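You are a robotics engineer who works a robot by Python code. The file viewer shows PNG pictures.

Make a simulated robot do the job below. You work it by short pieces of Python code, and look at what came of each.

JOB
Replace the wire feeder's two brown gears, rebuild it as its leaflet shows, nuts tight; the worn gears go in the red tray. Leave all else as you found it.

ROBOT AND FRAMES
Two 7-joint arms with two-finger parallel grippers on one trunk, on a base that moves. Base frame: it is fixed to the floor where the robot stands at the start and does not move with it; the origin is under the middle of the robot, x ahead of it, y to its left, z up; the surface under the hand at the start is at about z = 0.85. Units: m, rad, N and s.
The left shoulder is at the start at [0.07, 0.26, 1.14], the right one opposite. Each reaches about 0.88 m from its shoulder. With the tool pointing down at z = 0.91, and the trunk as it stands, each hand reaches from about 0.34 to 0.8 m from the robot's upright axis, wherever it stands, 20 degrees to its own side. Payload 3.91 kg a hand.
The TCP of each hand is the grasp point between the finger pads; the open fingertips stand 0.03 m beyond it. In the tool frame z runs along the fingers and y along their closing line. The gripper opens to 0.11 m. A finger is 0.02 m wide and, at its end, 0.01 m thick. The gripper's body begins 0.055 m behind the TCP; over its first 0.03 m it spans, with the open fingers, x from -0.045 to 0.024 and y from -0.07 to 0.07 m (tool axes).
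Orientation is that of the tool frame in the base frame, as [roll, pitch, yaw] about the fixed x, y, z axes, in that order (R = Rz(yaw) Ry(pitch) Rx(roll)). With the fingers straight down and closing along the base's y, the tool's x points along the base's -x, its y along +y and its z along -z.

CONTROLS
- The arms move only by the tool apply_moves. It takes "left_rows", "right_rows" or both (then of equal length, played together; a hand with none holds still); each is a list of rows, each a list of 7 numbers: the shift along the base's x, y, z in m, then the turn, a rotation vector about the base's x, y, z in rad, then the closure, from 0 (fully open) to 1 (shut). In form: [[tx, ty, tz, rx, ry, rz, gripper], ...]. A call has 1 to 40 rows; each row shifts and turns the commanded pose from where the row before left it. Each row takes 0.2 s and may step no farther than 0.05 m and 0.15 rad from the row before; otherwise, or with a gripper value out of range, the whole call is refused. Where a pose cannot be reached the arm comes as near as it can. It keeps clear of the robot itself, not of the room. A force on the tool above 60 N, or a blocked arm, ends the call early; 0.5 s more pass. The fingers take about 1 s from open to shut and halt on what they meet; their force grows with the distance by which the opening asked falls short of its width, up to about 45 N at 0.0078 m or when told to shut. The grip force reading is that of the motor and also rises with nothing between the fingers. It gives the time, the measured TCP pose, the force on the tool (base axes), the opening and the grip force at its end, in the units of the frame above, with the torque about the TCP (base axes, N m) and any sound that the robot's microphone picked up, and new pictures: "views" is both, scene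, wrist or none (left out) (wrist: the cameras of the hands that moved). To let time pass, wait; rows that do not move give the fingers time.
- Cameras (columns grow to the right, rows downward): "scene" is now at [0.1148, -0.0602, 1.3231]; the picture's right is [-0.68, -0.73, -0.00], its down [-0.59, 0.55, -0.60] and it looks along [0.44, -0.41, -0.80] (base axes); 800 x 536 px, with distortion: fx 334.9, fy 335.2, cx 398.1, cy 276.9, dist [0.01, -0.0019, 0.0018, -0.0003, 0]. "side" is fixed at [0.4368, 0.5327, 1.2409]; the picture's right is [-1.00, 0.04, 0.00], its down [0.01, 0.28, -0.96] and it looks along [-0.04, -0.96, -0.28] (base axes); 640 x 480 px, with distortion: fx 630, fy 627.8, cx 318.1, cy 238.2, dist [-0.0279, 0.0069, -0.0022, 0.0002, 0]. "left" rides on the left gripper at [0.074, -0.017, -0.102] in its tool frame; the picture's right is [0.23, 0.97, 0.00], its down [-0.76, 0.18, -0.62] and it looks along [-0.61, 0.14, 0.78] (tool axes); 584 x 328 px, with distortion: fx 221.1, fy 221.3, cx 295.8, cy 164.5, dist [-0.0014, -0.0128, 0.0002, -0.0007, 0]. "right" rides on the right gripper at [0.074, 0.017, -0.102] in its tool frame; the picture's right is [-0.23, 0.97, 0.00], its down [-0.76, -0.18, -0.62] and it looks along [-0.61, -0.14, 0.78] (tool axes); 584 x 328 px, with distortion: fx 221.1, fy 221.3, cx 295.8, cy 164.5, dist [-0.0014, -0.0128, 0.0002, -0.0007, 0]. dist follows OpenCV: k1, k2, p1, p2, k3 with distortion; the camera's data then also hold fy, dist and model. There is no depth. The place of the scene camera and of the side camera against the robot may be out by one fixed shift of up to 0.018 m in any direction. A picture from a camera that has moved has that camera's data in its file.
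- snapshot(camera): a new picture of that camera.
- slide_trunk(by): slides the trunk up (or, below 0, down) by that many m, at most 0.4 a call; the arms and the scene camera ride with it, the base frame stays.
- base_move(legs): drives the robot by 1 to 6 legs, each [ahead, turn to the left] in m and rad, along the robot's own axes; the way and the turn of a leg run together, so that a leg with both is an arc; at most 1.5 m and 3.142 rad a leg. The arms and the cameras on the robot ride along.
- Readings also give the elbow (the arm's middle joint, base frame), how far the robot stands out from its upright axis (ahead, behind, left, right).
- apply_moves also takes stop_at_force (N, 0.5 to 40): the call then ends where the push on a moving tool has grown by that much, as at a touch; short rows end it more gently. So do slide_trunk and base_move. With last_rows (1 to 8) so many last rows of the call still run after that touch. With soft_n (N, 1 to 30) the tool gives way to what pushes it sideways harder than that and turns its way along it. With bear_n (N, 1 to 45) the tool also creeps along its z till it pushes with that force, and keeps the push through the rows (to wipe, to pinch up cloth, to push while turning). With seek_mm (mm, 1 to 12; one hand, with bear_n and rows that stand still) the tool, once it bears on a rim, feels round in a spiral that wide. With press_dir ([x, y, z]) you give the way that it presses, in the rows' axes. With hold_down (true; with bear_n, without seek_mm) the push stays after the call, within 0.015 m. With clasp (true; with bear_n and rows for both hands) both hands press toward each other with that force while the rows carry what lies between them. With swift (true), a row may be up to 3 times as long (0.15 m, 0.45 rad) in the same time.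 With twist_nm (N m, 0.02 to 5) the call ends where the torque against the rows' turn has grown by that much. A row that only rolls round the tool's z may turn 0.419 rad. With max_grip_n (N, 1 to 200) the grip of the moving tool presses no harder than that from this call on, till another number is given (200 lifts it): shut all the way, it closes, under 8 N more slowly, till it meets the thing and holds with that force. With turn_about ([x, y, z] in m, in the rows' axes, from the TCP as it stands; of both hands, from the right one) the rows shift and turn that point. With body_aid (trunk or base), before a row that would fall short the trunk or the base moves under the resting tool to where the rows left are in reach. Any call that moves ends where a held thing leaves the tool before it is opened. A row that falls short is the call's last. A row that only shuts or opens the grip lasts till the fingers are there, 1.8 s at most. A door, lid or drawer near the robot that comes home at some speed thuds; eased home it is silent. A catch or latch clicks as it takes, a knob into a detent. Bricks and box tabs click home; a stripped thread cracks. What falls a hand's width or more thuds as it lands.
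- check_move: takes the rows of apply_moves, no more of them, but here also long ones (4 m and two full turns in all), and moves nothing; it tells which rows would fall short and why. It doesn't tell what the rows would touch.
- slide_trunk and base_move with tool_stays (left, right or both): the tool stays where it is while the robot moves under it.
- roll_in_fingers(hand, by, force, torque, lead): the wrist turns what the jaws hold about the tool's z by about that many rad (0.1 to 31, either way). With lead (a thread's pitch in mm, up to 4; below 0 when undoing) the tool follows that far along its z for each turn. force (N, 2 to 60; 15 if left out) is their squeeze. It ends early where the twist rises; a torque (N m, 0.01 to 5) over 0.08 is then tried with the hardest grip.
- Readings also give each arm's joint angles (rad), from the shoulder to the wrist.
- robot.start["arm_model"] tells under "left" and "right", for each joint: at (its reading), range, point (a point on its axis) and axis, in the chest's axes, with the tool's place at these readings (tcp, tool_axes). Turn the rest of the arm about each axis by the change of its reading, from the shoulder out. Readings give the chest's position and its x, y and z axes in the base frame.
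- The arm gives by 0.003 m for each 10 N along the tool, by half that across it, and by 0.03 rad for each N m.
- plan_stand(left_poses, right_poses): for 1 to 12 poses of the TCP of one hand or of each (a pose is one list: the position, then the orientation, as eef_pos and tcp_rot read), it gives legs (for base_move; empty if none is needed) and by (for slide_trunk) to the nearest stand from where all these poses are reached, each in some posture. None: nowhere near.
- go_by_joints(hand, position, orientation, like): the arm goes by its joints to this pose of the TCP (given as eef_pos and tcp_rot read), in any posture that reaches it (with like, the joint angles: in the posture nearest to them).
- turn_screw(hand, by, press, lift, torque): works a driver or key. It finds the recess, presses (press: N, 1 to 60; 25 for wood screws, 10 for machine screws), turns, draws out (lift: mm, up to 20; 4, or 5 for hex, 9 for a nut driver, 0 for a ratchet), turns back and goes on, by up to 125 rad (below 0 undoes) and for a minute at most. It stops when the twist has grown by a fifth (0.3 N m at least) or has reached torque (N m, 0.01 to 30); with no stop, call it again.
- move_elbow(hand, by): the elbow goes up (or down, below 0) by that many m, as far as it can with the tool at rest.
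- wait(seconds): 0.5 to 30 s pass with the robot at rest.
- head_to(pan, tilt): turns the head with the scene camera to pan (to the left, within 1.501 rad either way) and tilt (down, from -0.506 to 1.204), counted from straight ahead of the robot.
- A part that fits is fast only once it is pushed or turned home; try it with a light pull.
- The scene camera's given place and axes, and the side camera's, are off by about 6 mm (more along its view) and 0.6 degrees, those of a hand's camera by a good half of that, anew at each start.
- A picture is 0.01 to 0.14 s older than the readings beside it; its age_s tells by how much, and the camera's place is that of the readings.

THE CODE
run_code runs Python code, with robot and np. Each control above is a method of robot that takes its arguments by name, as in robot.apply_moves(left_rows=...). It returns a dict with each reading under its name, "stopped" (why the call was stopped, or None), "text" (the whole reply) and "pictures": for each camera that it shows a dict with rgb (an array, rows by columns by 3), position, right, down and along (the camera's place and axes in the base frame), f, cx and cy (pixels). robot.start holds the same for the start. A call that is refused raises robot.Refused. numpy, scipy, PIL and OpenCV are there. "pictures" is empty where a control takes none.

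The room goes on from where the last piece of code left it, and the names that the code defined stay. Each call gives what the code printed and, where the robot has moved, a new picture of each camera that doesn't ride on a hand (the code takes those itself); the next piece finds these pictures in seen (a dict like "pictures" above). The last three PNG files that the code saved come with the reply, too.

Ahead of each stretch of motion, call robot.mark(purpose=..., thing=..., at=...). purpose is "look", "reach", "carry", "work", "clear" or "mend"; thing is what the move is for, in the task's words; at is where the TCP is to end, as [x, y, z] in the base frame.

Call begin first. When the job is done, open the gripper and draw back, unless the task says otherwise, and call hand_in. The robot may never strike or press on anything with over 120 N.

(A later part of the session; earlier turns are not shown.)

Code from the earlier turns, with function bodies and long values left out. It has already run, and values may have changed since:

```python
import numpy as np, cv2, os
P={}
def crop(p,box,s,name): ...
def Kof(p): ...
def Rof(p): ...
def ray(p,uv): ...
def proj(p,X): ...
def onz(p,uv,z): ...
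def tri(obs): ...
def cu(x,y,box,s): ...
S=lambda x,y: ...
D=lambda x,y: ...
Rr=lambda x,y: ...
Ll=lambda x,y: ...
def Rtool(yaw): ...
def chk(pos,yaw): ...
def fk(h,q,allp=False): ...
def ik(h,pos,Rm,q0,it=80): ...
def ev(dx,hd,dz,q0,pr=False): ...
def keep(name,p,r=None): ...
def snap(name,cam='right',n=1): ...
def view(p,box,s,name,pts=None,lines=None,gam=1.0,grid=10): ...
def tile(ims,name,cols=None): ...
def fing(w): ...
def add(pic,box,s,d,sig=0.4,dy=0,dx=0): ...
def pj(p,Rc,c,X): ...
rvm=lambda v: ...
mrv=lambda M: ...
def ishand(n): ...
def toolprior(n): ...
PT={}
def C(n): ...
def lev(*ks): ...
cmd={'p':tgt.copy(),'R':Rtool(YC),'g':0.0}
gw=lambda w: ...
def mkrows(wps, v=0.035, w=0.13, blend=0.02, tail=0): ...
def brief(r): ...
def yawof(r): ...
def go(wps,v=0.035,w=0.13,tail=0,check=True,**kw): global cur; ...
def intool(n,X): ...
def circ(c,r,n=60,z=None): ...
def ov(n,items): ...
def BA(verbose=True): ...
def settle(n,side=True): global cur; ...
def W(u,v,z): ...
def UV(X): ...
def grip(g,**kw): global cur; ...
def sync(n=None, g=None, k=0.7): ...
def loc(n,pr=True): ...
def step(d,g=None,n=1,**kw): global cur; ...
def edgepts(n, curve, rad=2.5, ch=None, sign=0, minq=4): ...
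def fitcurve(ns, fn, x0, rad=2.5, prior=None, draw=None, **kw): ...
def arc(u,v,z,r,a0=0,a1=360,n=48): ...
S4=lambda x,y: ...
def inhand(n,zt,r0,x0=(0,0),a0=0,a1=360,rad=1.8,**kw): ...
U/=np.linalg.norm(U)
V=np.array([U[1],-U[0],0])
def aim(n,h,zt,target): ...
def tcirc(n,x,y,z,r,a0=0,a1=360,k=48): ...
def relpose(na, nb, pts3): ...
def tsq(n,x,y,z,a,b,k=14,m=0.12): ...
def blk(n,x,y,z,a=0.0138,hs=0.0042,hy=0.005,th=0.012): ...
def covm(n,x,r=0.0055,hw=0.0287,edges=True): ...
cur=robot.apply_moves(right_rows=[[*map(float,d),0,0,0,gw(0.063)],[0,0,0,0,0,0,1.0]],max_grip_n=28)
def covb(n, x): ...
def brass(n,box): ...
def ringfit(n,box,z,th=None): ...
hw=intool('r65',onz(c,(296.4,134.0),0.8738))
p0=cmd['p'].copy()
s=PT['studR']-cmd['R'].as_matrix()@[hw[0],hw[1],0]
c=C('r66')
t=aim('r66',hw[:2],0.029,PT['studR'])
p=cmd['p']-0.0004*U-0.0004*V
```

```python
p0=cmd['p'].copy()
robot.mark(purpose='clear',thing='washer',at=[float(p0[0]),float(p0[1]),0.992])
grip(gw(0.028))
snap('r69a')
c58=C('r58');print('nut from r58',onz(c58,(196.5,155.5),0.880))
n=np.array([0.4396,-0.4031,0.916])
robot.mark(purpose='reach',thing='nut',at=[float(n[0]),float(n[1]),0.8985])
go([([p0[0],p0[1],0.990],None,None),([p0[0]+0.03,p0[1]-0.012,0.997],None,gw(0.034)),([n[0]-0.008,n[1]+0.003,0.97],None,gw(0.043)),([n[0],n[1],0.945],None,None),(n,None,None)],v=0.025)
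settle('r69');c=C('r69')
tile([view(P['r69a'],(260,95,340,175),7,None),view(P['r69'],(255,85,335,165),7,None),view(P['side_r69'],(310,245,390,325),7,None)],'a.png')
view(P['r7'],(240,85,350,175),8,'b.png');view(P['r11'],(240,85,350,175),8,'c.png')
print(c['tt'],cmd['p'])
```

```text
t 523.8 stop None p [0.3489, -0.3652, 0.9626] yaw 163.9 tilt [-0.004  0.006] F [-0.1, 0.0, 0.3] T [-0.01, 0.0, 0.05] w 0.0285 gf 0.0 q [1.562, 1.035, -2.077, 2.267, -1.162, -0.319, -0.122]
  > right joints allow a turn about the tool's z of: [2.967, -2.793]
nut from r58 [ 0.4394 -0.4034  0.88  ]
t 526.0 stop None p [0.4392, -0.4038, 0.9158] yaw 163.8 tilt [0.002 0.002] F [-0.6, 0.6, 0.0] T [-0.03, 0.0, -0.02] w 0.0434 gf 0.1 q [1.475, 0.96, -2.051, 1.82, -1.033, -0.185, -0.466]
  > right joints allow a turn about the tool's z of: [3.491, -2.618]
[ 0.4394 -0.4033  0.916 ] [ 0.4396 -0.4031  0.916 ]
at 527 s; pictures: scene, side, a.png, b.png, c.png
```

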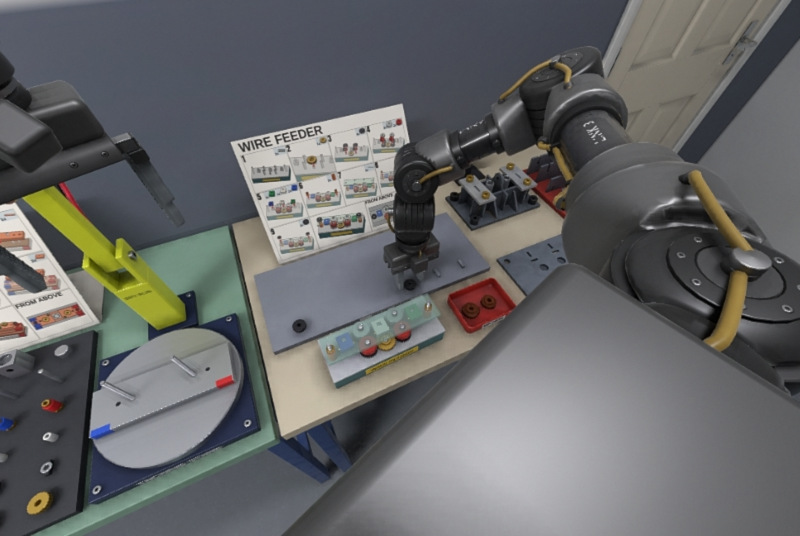

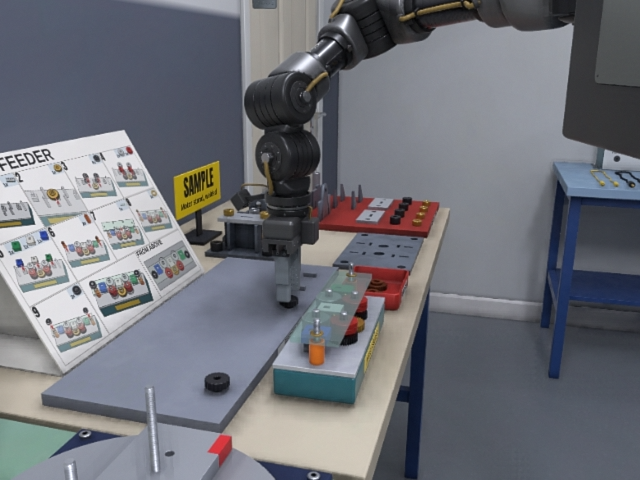

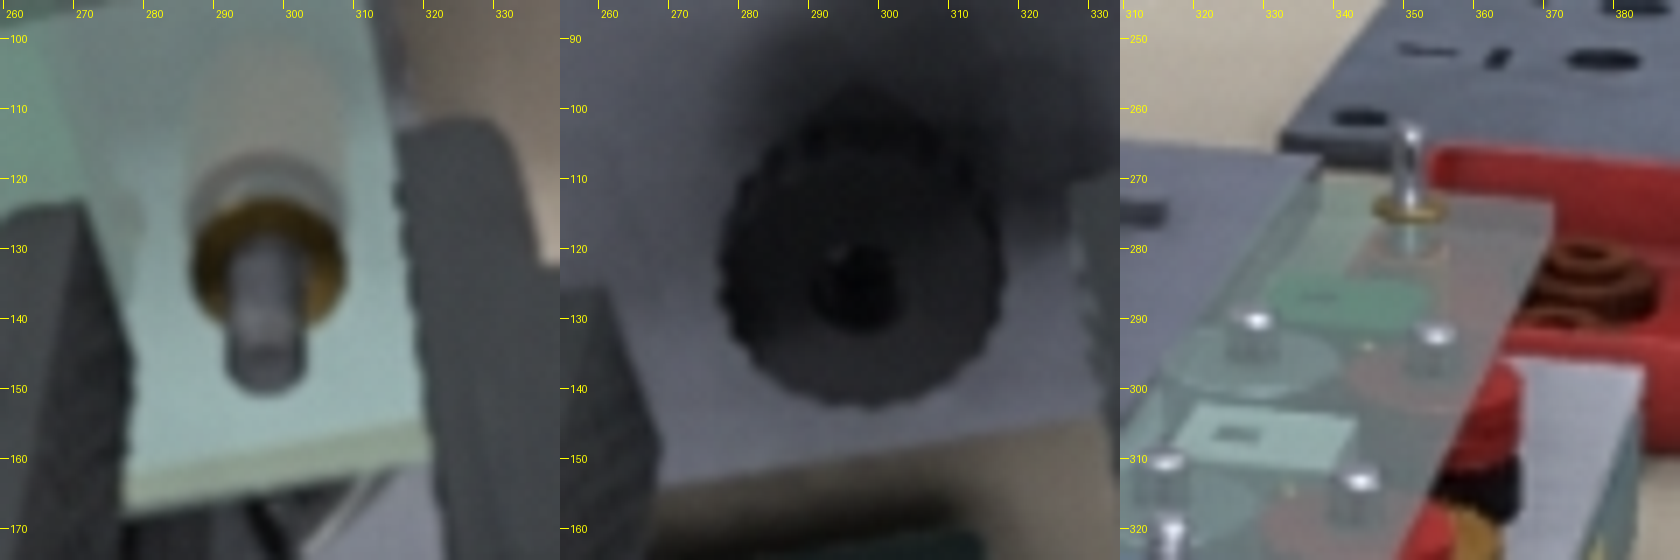

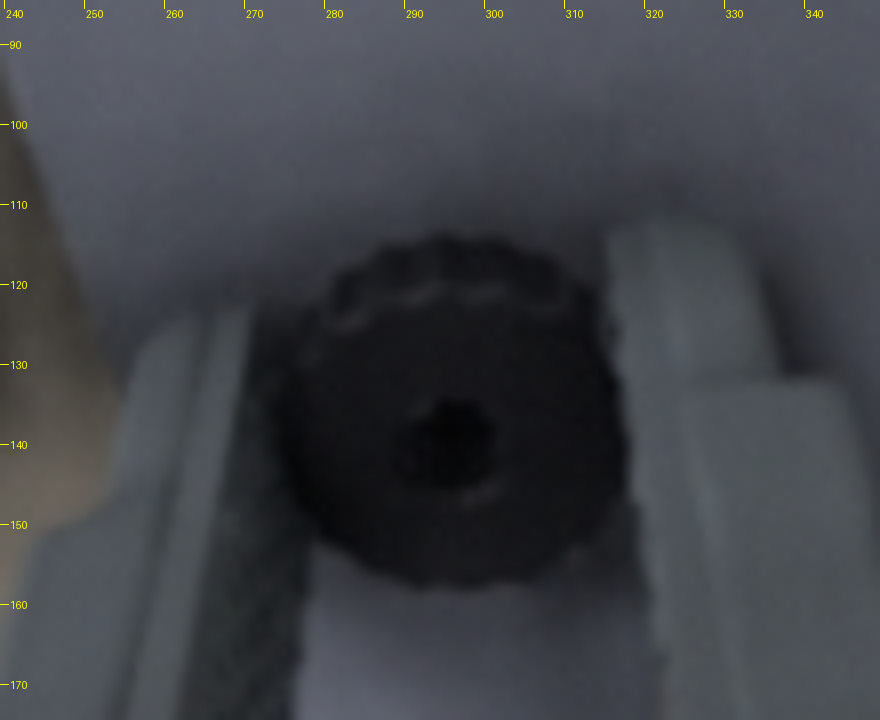

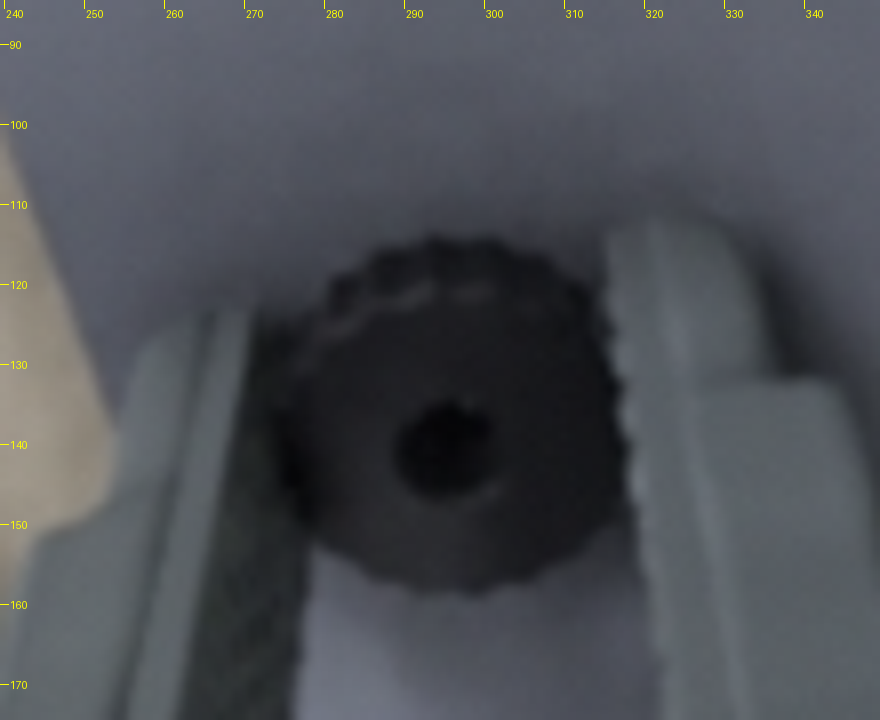

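```python
c=C('r69')
x=fitcurve(['r69'],lambda x,_:[np.array([[x[0],x[1],0.880]])+x[2]*(np.outer(np.cos(np.radians(np.linspace(80,280,48))),c['Rt'][:,0])+np.outer(np.sin(np.radians(np.linspace(80,280,48))),c['Rt'][:,1]))],[*onz(c,(297.3,125.3),0.880)[:2],0.0145],rad=2)
print(onz(c,(297.3,125.3),0.880))
t=aim('r69',(0,0),0.036,[x[0],x[1],0.88])
robot.mark(purpose='reach',thing='nut',at=[float(t[0]),float(t[1]),0.8985])
go([([t[0],t[1],0.910],None,None),([t[0],t[1],0.8985],None,None)],v=0.005,stop_at_force=4)
grip(1.0,max_grip_n=20)
settle('r70')
tile([view(P[n],(255,100,335,170),8,None,gam=0.6) for n in ['r7','r70']],'a.png');print(C('r70')['tt'],C('r7')['tt'],C('r11')['tt'])
```

```text
fit [ 0.4396 -0.4043  0.0144] n 48 mad px 0.11
[ 0.4399 -0.4042  0.88  ]
correction mm [ 0.0924 -1.0753  0.    ]
t 528.0 stop None p [0.4394, -0.4048, 0.8987] yaw 163.8 tilt [0.002 0.002] F [0.2, -0.4, 0.3] T [0.0, 0.02, 0.01] w 0.0434 gf 0.1 q [1.431, 0.948, -2.054, 1.782, -0.995, -0.195, -0.492]
  > right joints allow a turn about the tool's z of: [3.491, -2.618]
t 529.4 stop None p [0.4384, -0.4045, 0.8993] yaw 163.8 tilt [0.    0.005] F [-0.2, 0.0, -1.3] T [0.02, 0.0, 0.0] w 0.0284 gf 16.8 q [1.431, 0.946, -2.053, 1.782, -0.997, -0.195, -0.492]
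  > right joints allow a turn about the tool's z of: [3.491, -2.618]
[ 0.4389 -0.4041  0.8996] [ 0.4396 -0.4031  0.8984] [ 0.523  -0.1463  0.8971]
at 530 s; pictures: scene, side, a.png
```

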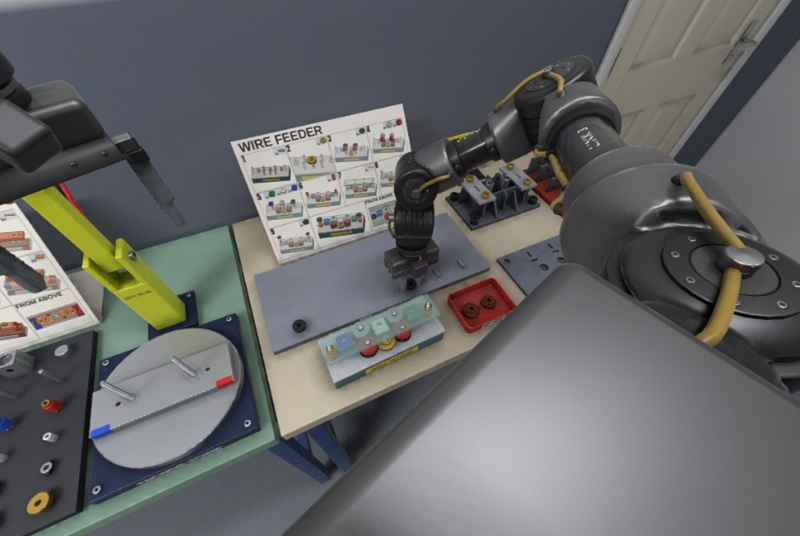

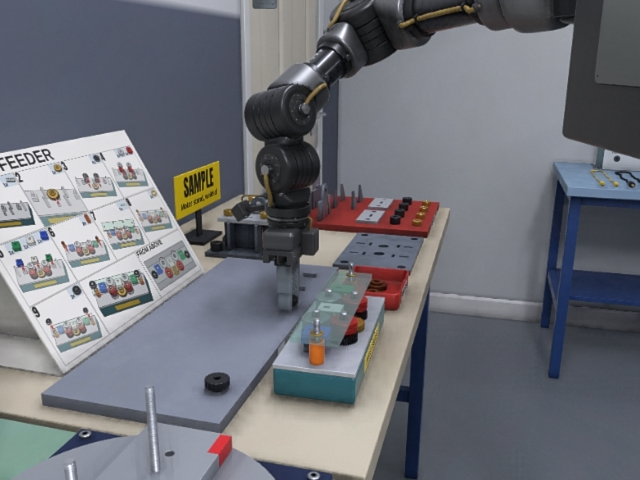

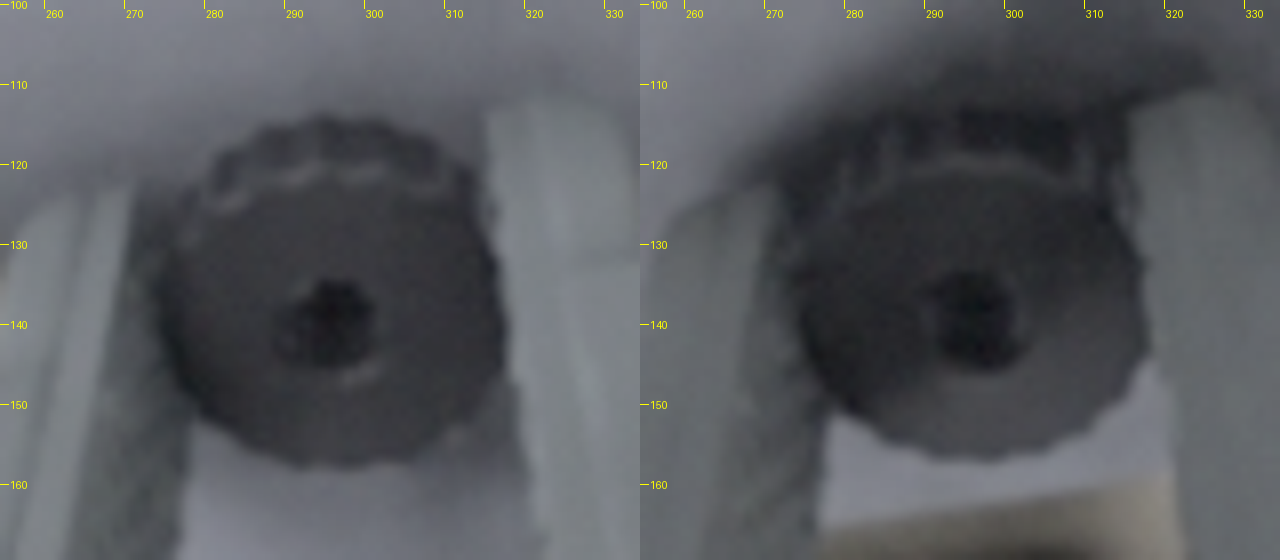

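```python
hn=inhand('r70',0.0192,0.0145,a0=110,a1=250);h7=inhand('r7',0.0182,0.0145,a0=110,a1=250)
c=C('r70');print(intool('r70',onz(c,(296.3,139.6),c['tt'][2]-0.0192)))
cmd['p']=c['tt'].copy();p0=cmd['p'].copy();s=PT['studR'].copy()
robot.mark(purpose='carry',thing='nut',at=[float(s[0]),float(s[1]),0.972])
go([([p0[0],p0[1],0.935],None,None),([p0[0]-0.025,p0[1]+0.01,0.99],None,None),([s[0]+0.02,s[1]-0.008,1.004],None,None),([s[0],s[1],1.0],None,None),([s[0],s[1],0.9865],None,None)],v=0.025)
settle('r71');c=C('r71')
view(P['r71'],(0,0,350,220),5,'a.png',grid=50,pts=[proj(c,PT[k]) for k in ['studR','BR','FR','BL','FL','cBR','vBR','gP','post','studL']])
view(P['side_r71'],(320,235,380,295),14,'b.png')
print(c['tt'],c['Rt'][:,2],intool('r71',PT['studR']))
```

```text
fit [-0.0005  0.      0.0144] n 48 mad px 0.11
fit [-0.0007  0.0001  0.0143] n 48 mad px 0.13
[-0.0004 -0.0001  0.0192]
t 532.2 stop None p [0.3469, -0.364, 0.9852] yaw 163.8 tilt [0.    0.005] F [-0.5, -0.1, -1.3] T [0.0, 0.01, 0.01] w 0.0284 gf 16.3 q [1.604, 1.047, -2.056, 2.313, -1.208, -0.288, -0.082]
  > right joints allow a turn about the tool's z of: [2.967, -2.793]
[ 0.3463 -0.3638  0.9852] [-0.0003  0.0048 -1.    ] [0.0002 0.0008 0.0353]
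at 533 s; pictures: scene, side, a.png, b.png
```

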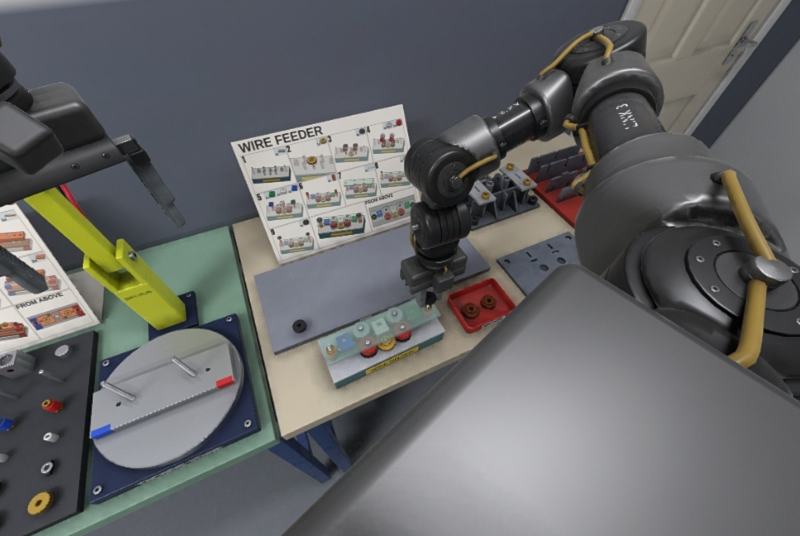

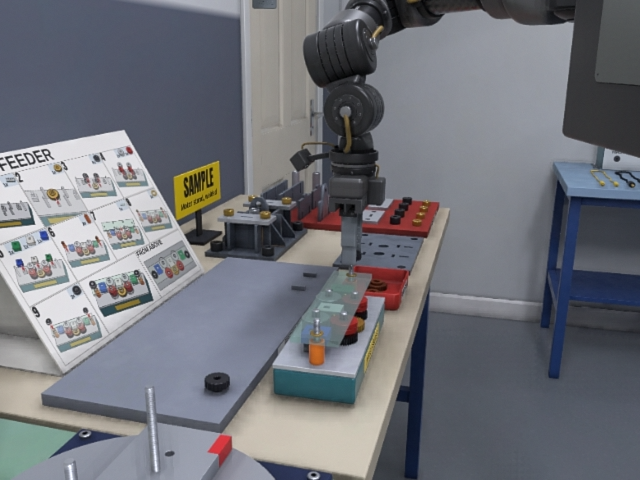

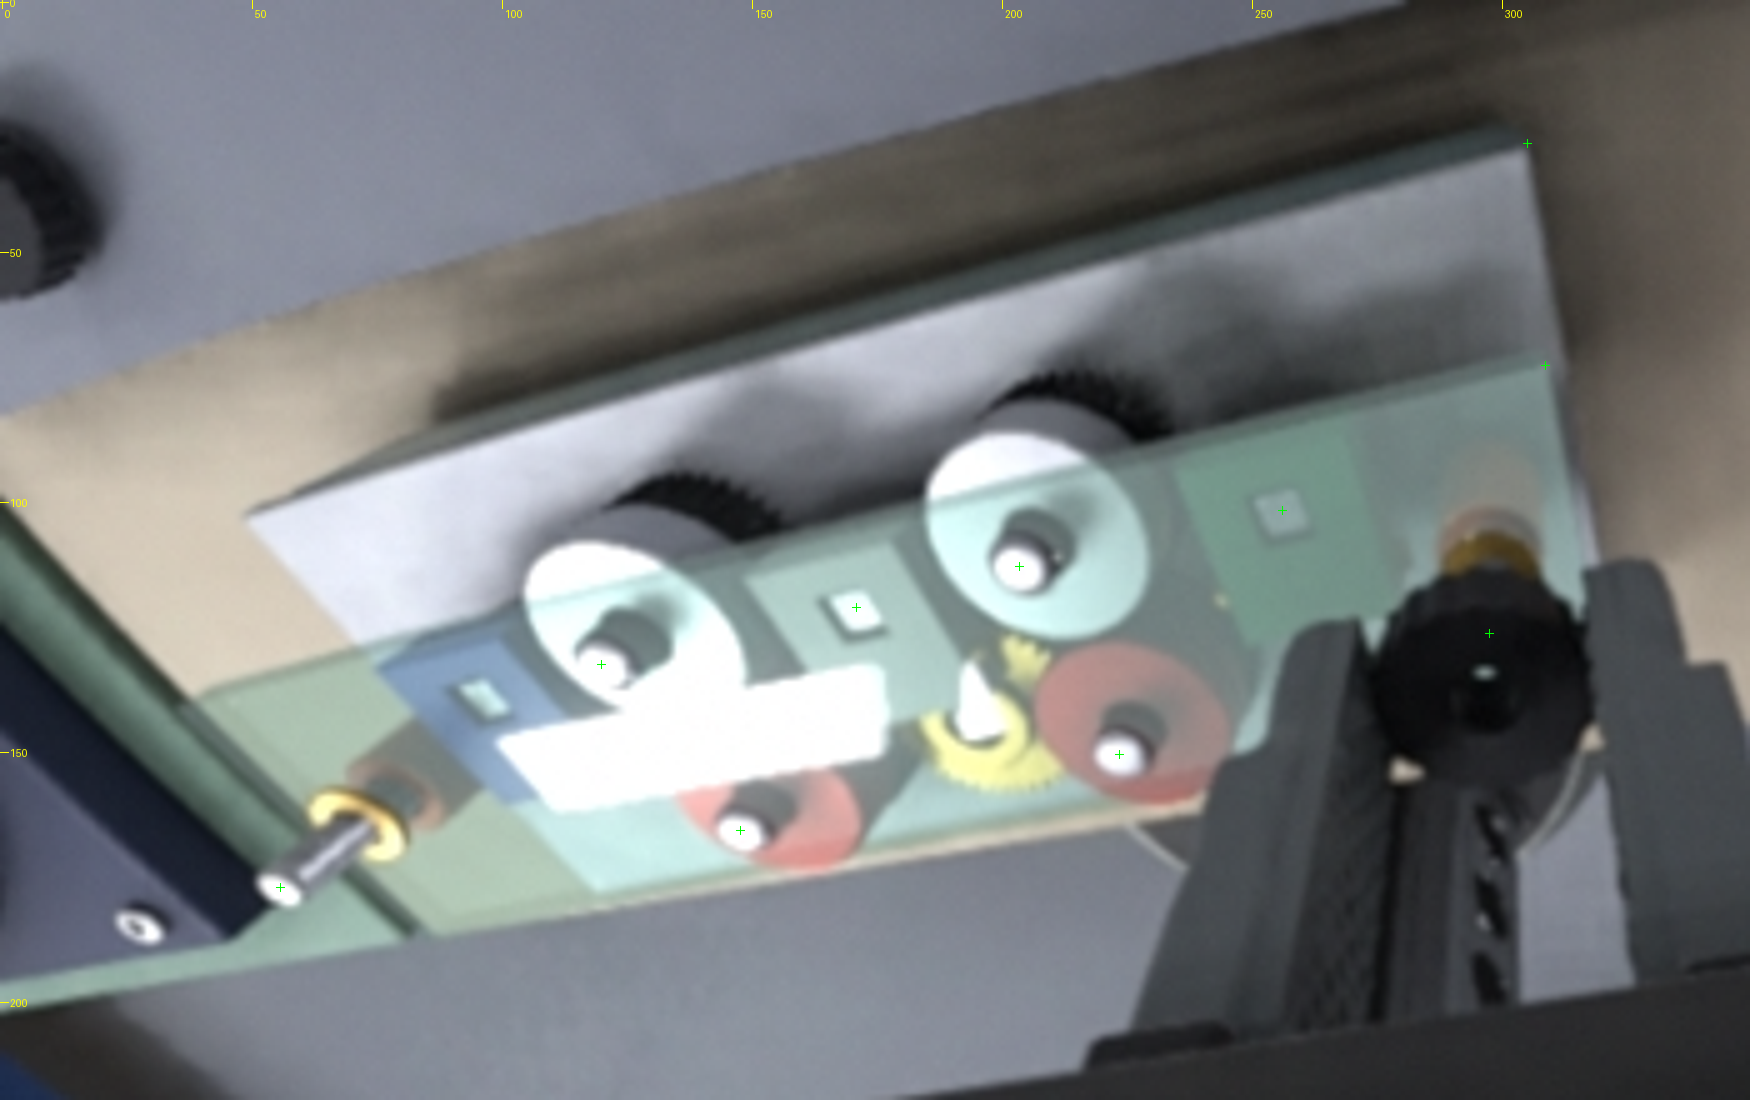

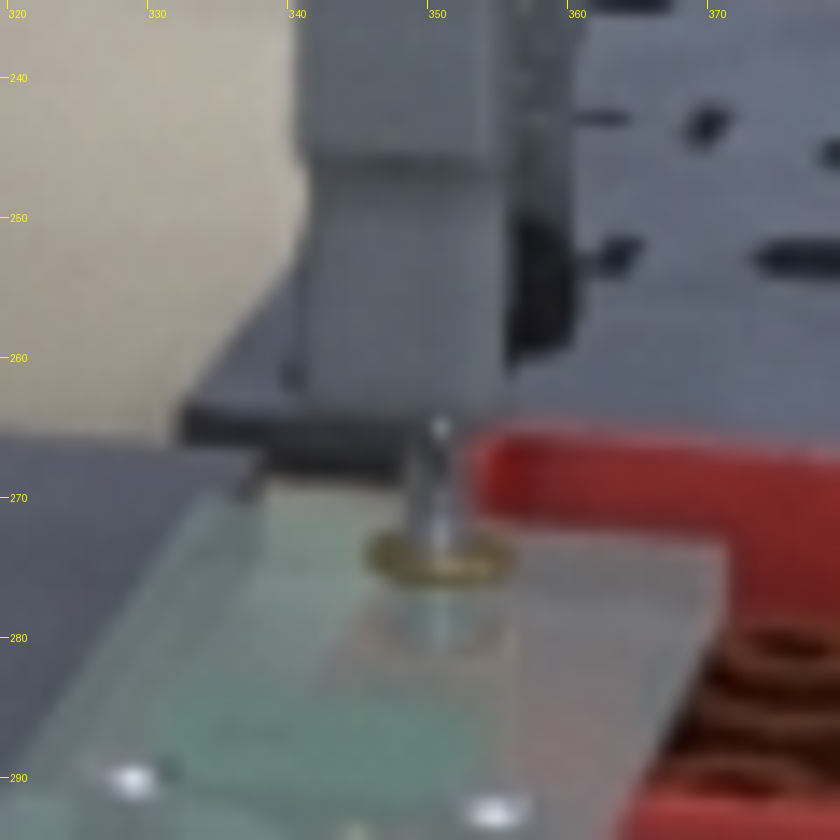

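```python
add('r71',(0,0),5,{'BR':(1019,568),'FR':(1120,755),'BL':(602,666),'FL':(741,832),'cBR':(1526,147),'gP':(1282,513),'post':(857,609),'studL':(279,889)},sig=0.5)
loc('r71')
print('stud in tool',intool('r71',PT['studR'])*1e3)
t=aim('r71',(-0.0003,0),0.033,PT['studR'])
robot.mark(purpose='carry',thing='nut',at=[float(t[0]),float(t[1]),0.972])
go([([t[0],t[1],0.9845],None,None),([t[0],t[1],0.9685],None,None)],v=0.0025,stop_at_force=4)
settle('r72');c=C('r72')
view(P['r72'],(0,0,350,220),5,'a.png',grid=50,pts=[proj(c,PT[k]) for k in ['studR','BR','FR','BL','FL','cBR','vBR','gP','post','studL']])
view(P['r72'],(255,100,335,170),10,'b.png',gam=0.5)
print(c['tt'],c['Rt'][:,2],intool('r72',PT['studR']),cur['right_wrist_force'])
```

```text
r71 d [ 0.2 -0.2 -0.  -0.2 -0.   0. ] res {'BR': [-0.0, 0.0], 'FR': [-0.1, 0.3], 'BL': [0.0, -0.1], 'FL': [-0.2, 0.0], 'cBR': [0.2, -0.2], 'gP': [-0.0, -0.2], 'post': [-0.1, 0.1], 'studL': [0.3, -0.0]} tt [ 0.3464 -0.364   0.9852] cmd [ 0.3463 -0.3645  0.9865]
stud in tool [ 0.0091  0.609  35.2706]
correction mm [ 0.1264 -0.6605  0.    ]
t 535.0 stop stopped in row 9 (right hand): the force on the tool changed by as much as was asked; the commanded pose now lies on the row's line, as far along as the tool got p [0.3469, -0.3633, 0.9705] yaw 163.8 tilt [-0.     0.003] F [-0.5, 0.5, -0.8] T [0.03, 0.02, -0.05] w 0.0284 gf 16.7 q [1.562, 1.042, -2.058, 2.285, -1.182, -0.318, -0.11]
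  > right joints allow a turn about the tool's z of: [2.967, -2.793]
  > stopped in row 9 (right hand): the force on the tool changed by as much as was asked; the commanded pose now lies on the row's line, as far along as the tool got
[ 0.3468 -0.364   0.9707] [ 0.0002  0.0047 -1.    ] [-0.0004  0.0007  0.0207] [-1.2, 3.0, 0.2]
at 536 s; pictures: scene, side, a.png, b.png
```

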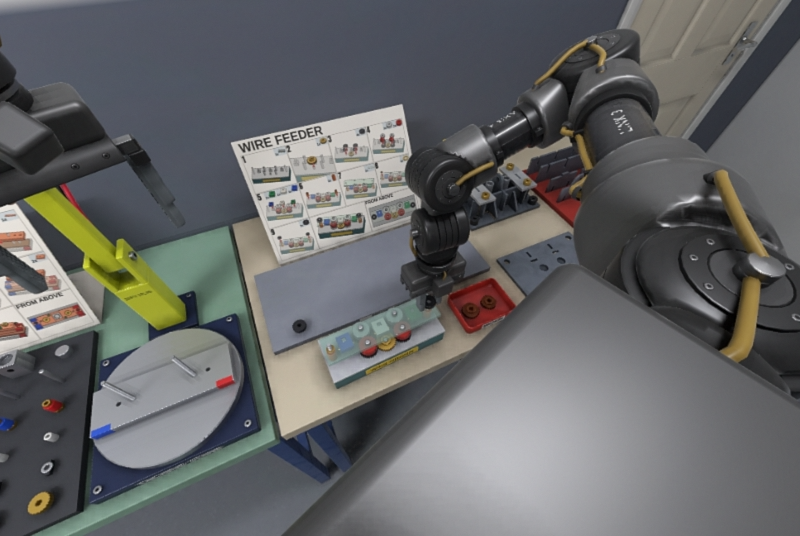

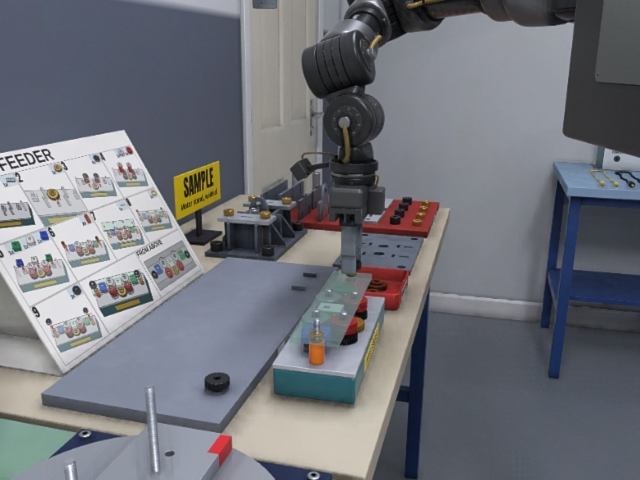

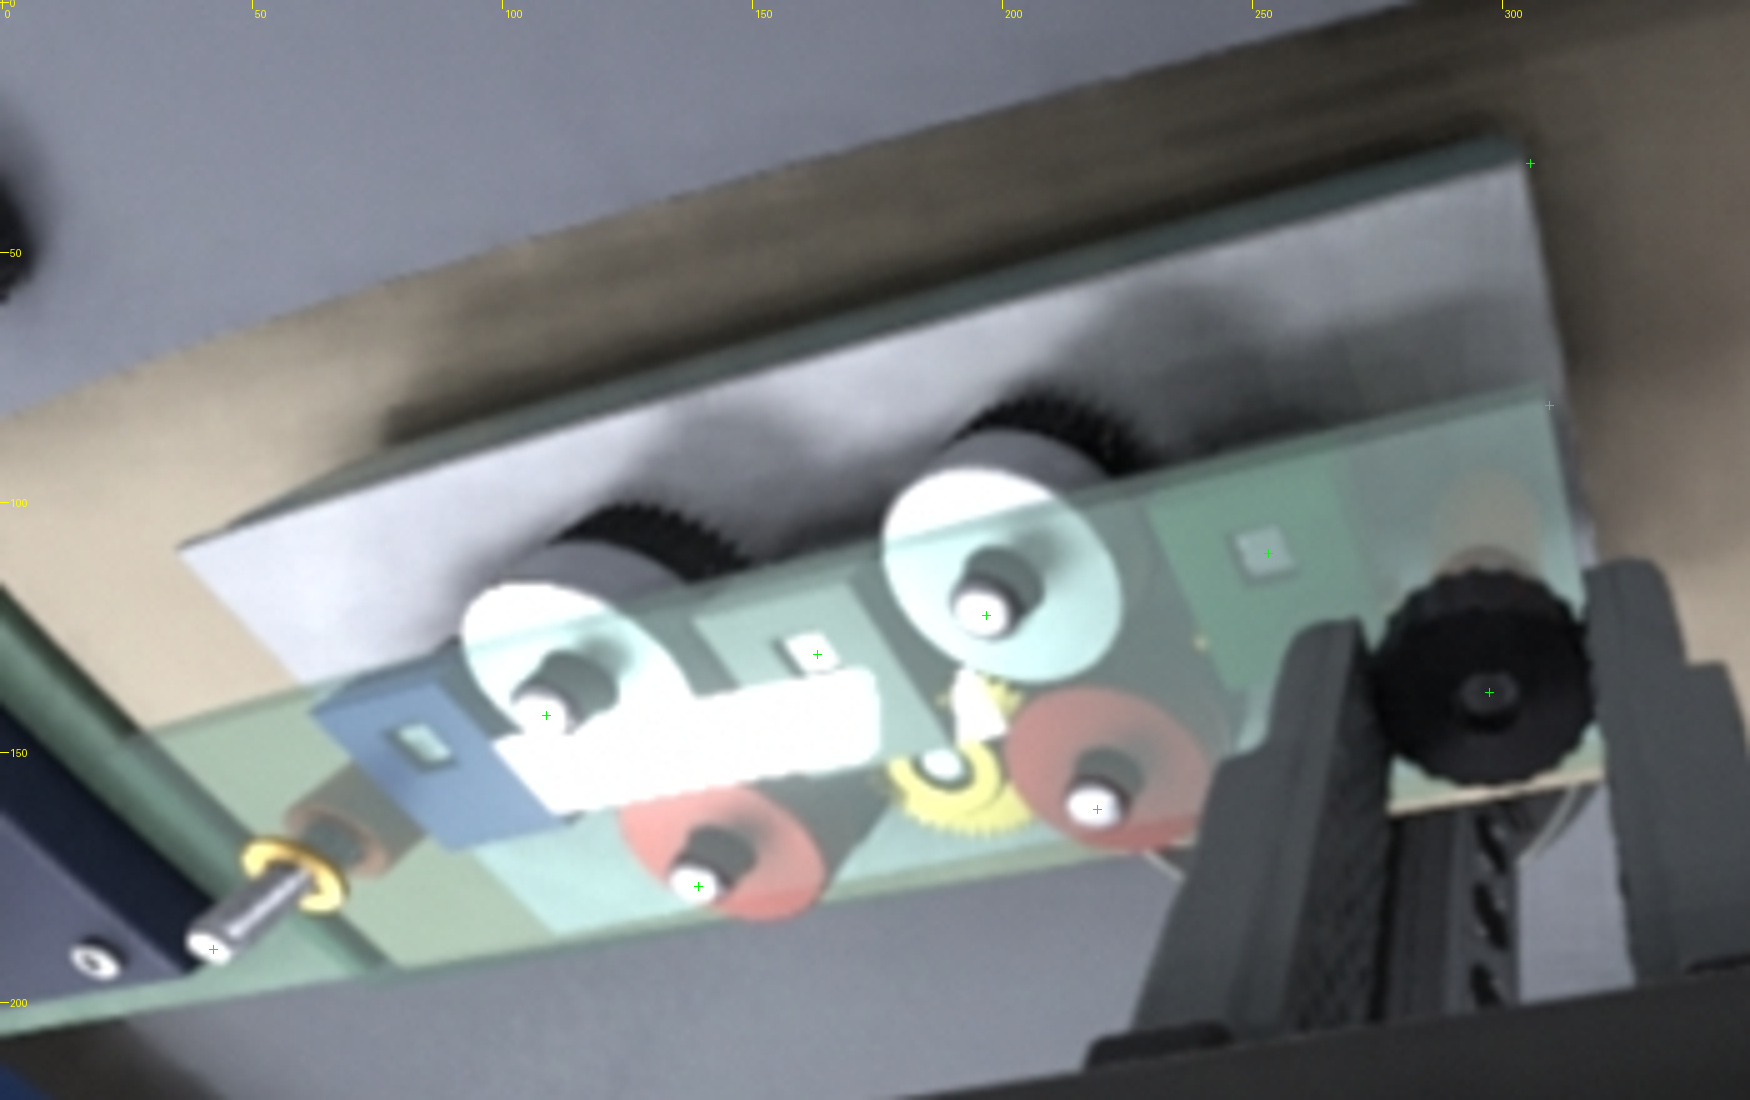

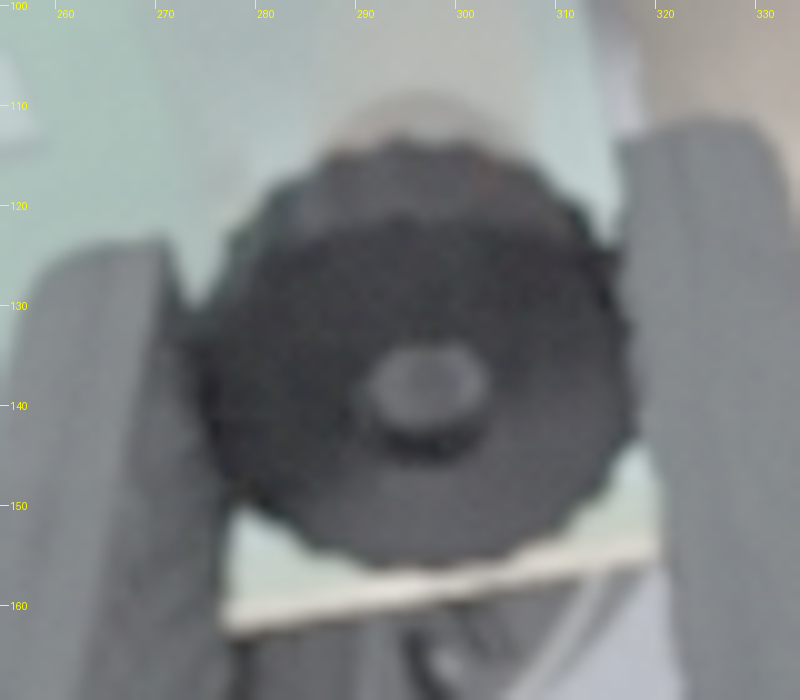

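```python
robot.mark(purpose='work',thing='nut',at=[0.3463,-0.3645,0.966])
cur=robot.roll_in_fingers(hand='right',by=31,force=15,torque=0.6,lead=1.25);brief(cur)
settle('r73');c=C('r73')
view(P['r73'],(0,0,584,328),3,'a.png',grid=50,pts=[proj(c,PT[k]) for k in ['studR','BR','FR','BL','FL','cBR','vBR','gP','post','studL']])
tile([view(P[n],(320,235,380,295),10,None) for n in ['side0','side_r72','side_r73']],'b.png')
print(c['tt'],c['Rt'][:,2],intool('r73',PT['studR']),cur['right_wrist_force'])
```

```text
t 594.9 stop None p [0.3458, -0.3643, 0.9673] yaw -7.4 tilt [ 0.003 -0.005] F [-1.1, 0.4, 0.8] T [-0.02, 0.03, 0.01] w 0.0446 gf 0.1 q [1.192, 1.075, -1.566, 2.265, -1.431, -0.354, 2.868]
  > fingers rolled: 13.456
  > strokes: 8
[ 0.3465 -0.3651  0.9677] [ 0.0041 -0.0057 -1.    ] [0.0004 0.0007 0.0178] [0.4, -0.6, -1.3]
at 595 s; pictures: scene, side, a.png, b.png
```

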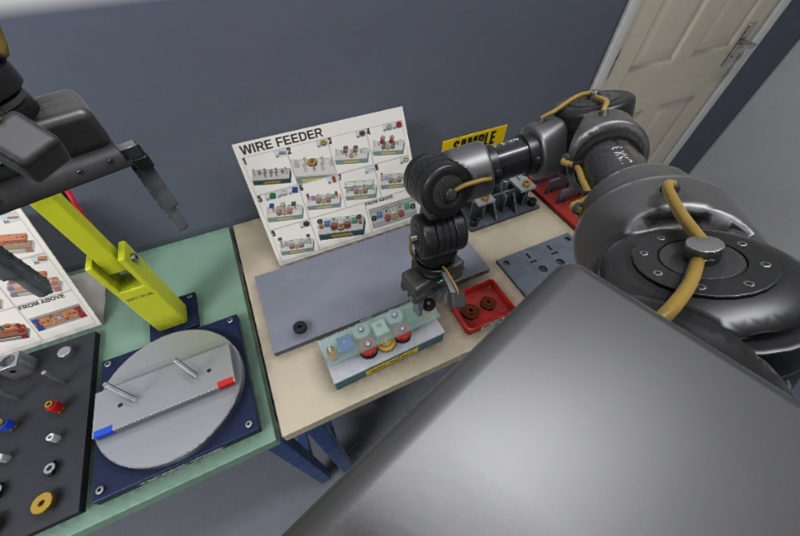

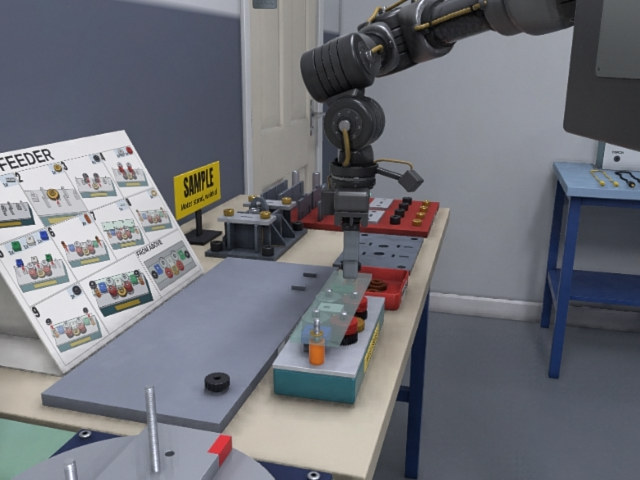

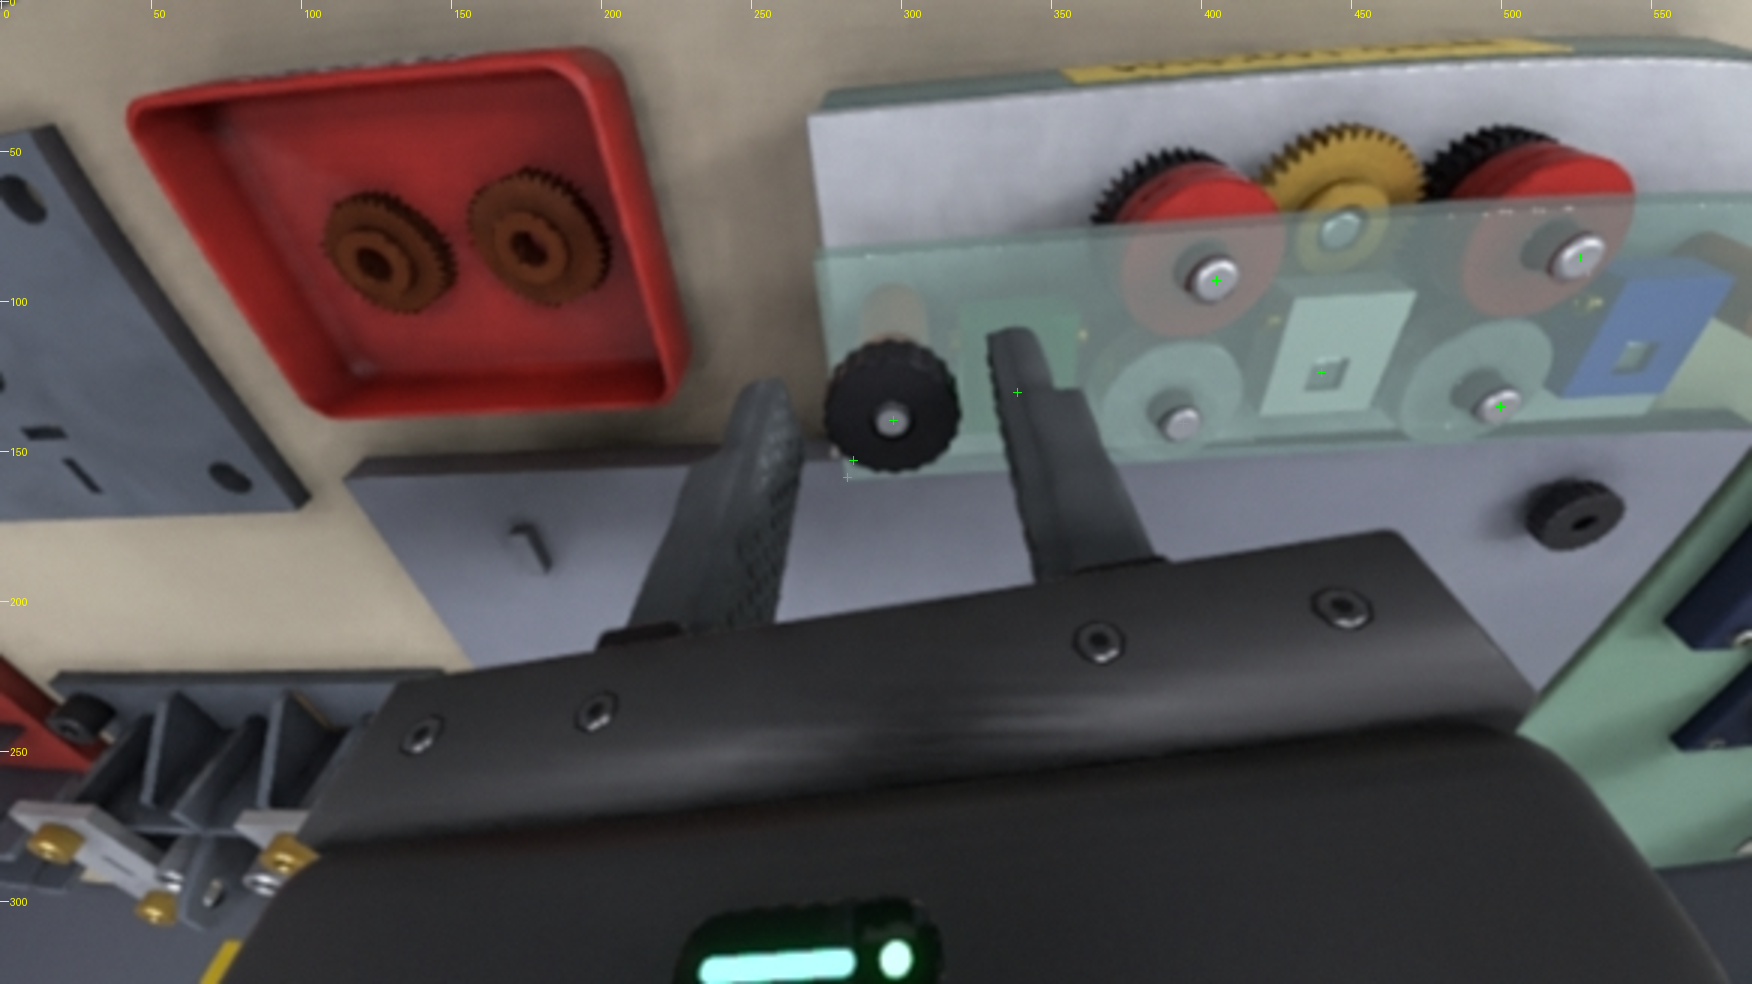

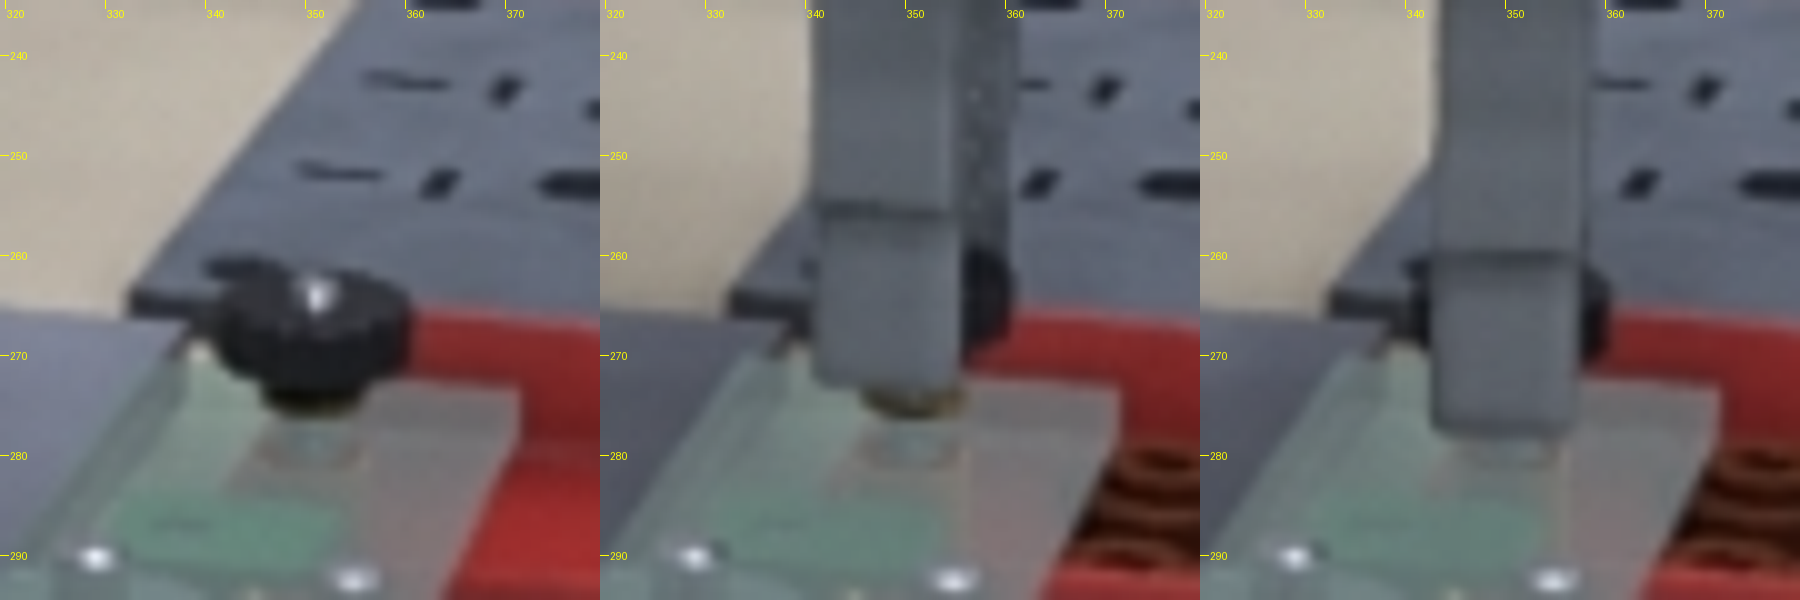

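```python
robot.mark(purpose='work',thing='nut',at=[0.3463,-0.3645,0.9655])
cur=robot.roll_in_fingers(hand='right',by=31,force=15,torque=0.6,lead=1.25);brief(cur)
settle('r74');c=C('r74')
view(P['r74'],(0,0,584,328),3,'a.png',grid=50,pts=[proj(c,PT[k]) for k in ['studR','BR','FR','BL','FL','cBR','vBR','gP','post','studL']])
tile([view(P[n],(320,235,380,295),10,None) for n in ['side0','side_r73','side_r74']],'b.png')
print(c['tt'],c['Rt'][:,2],intool('r74',PT['studR']),cur['right_wrist_force'])
```

```text
t 681.3 stop the twist at the wrist rose to the torque asked for p [0.346, -0.3657, 0.963] yaw 71.6 tilt [-0.006 -0.013] F [-0.1, 0.4, 0.3] T [0.0, 0.01, -0.05] w 0.0443 gf 0.0 q [1.119, 1.063, -1.48, 2.25, -1.48, -0.361, 1.484]
  > fingers rolled: 16.912
  > strokes: 9
  > stopped: the twist at the wrist rose to the torque asked for
[ 0.3456 -0.3649  0.9625] [-0.0052 -0.0125 -0.9999] [-0.0008 -0.0005  0.0126] [0.0, -0.4, 0.7]
at 683 s; pictures: scene, side, a.png, b.png
```

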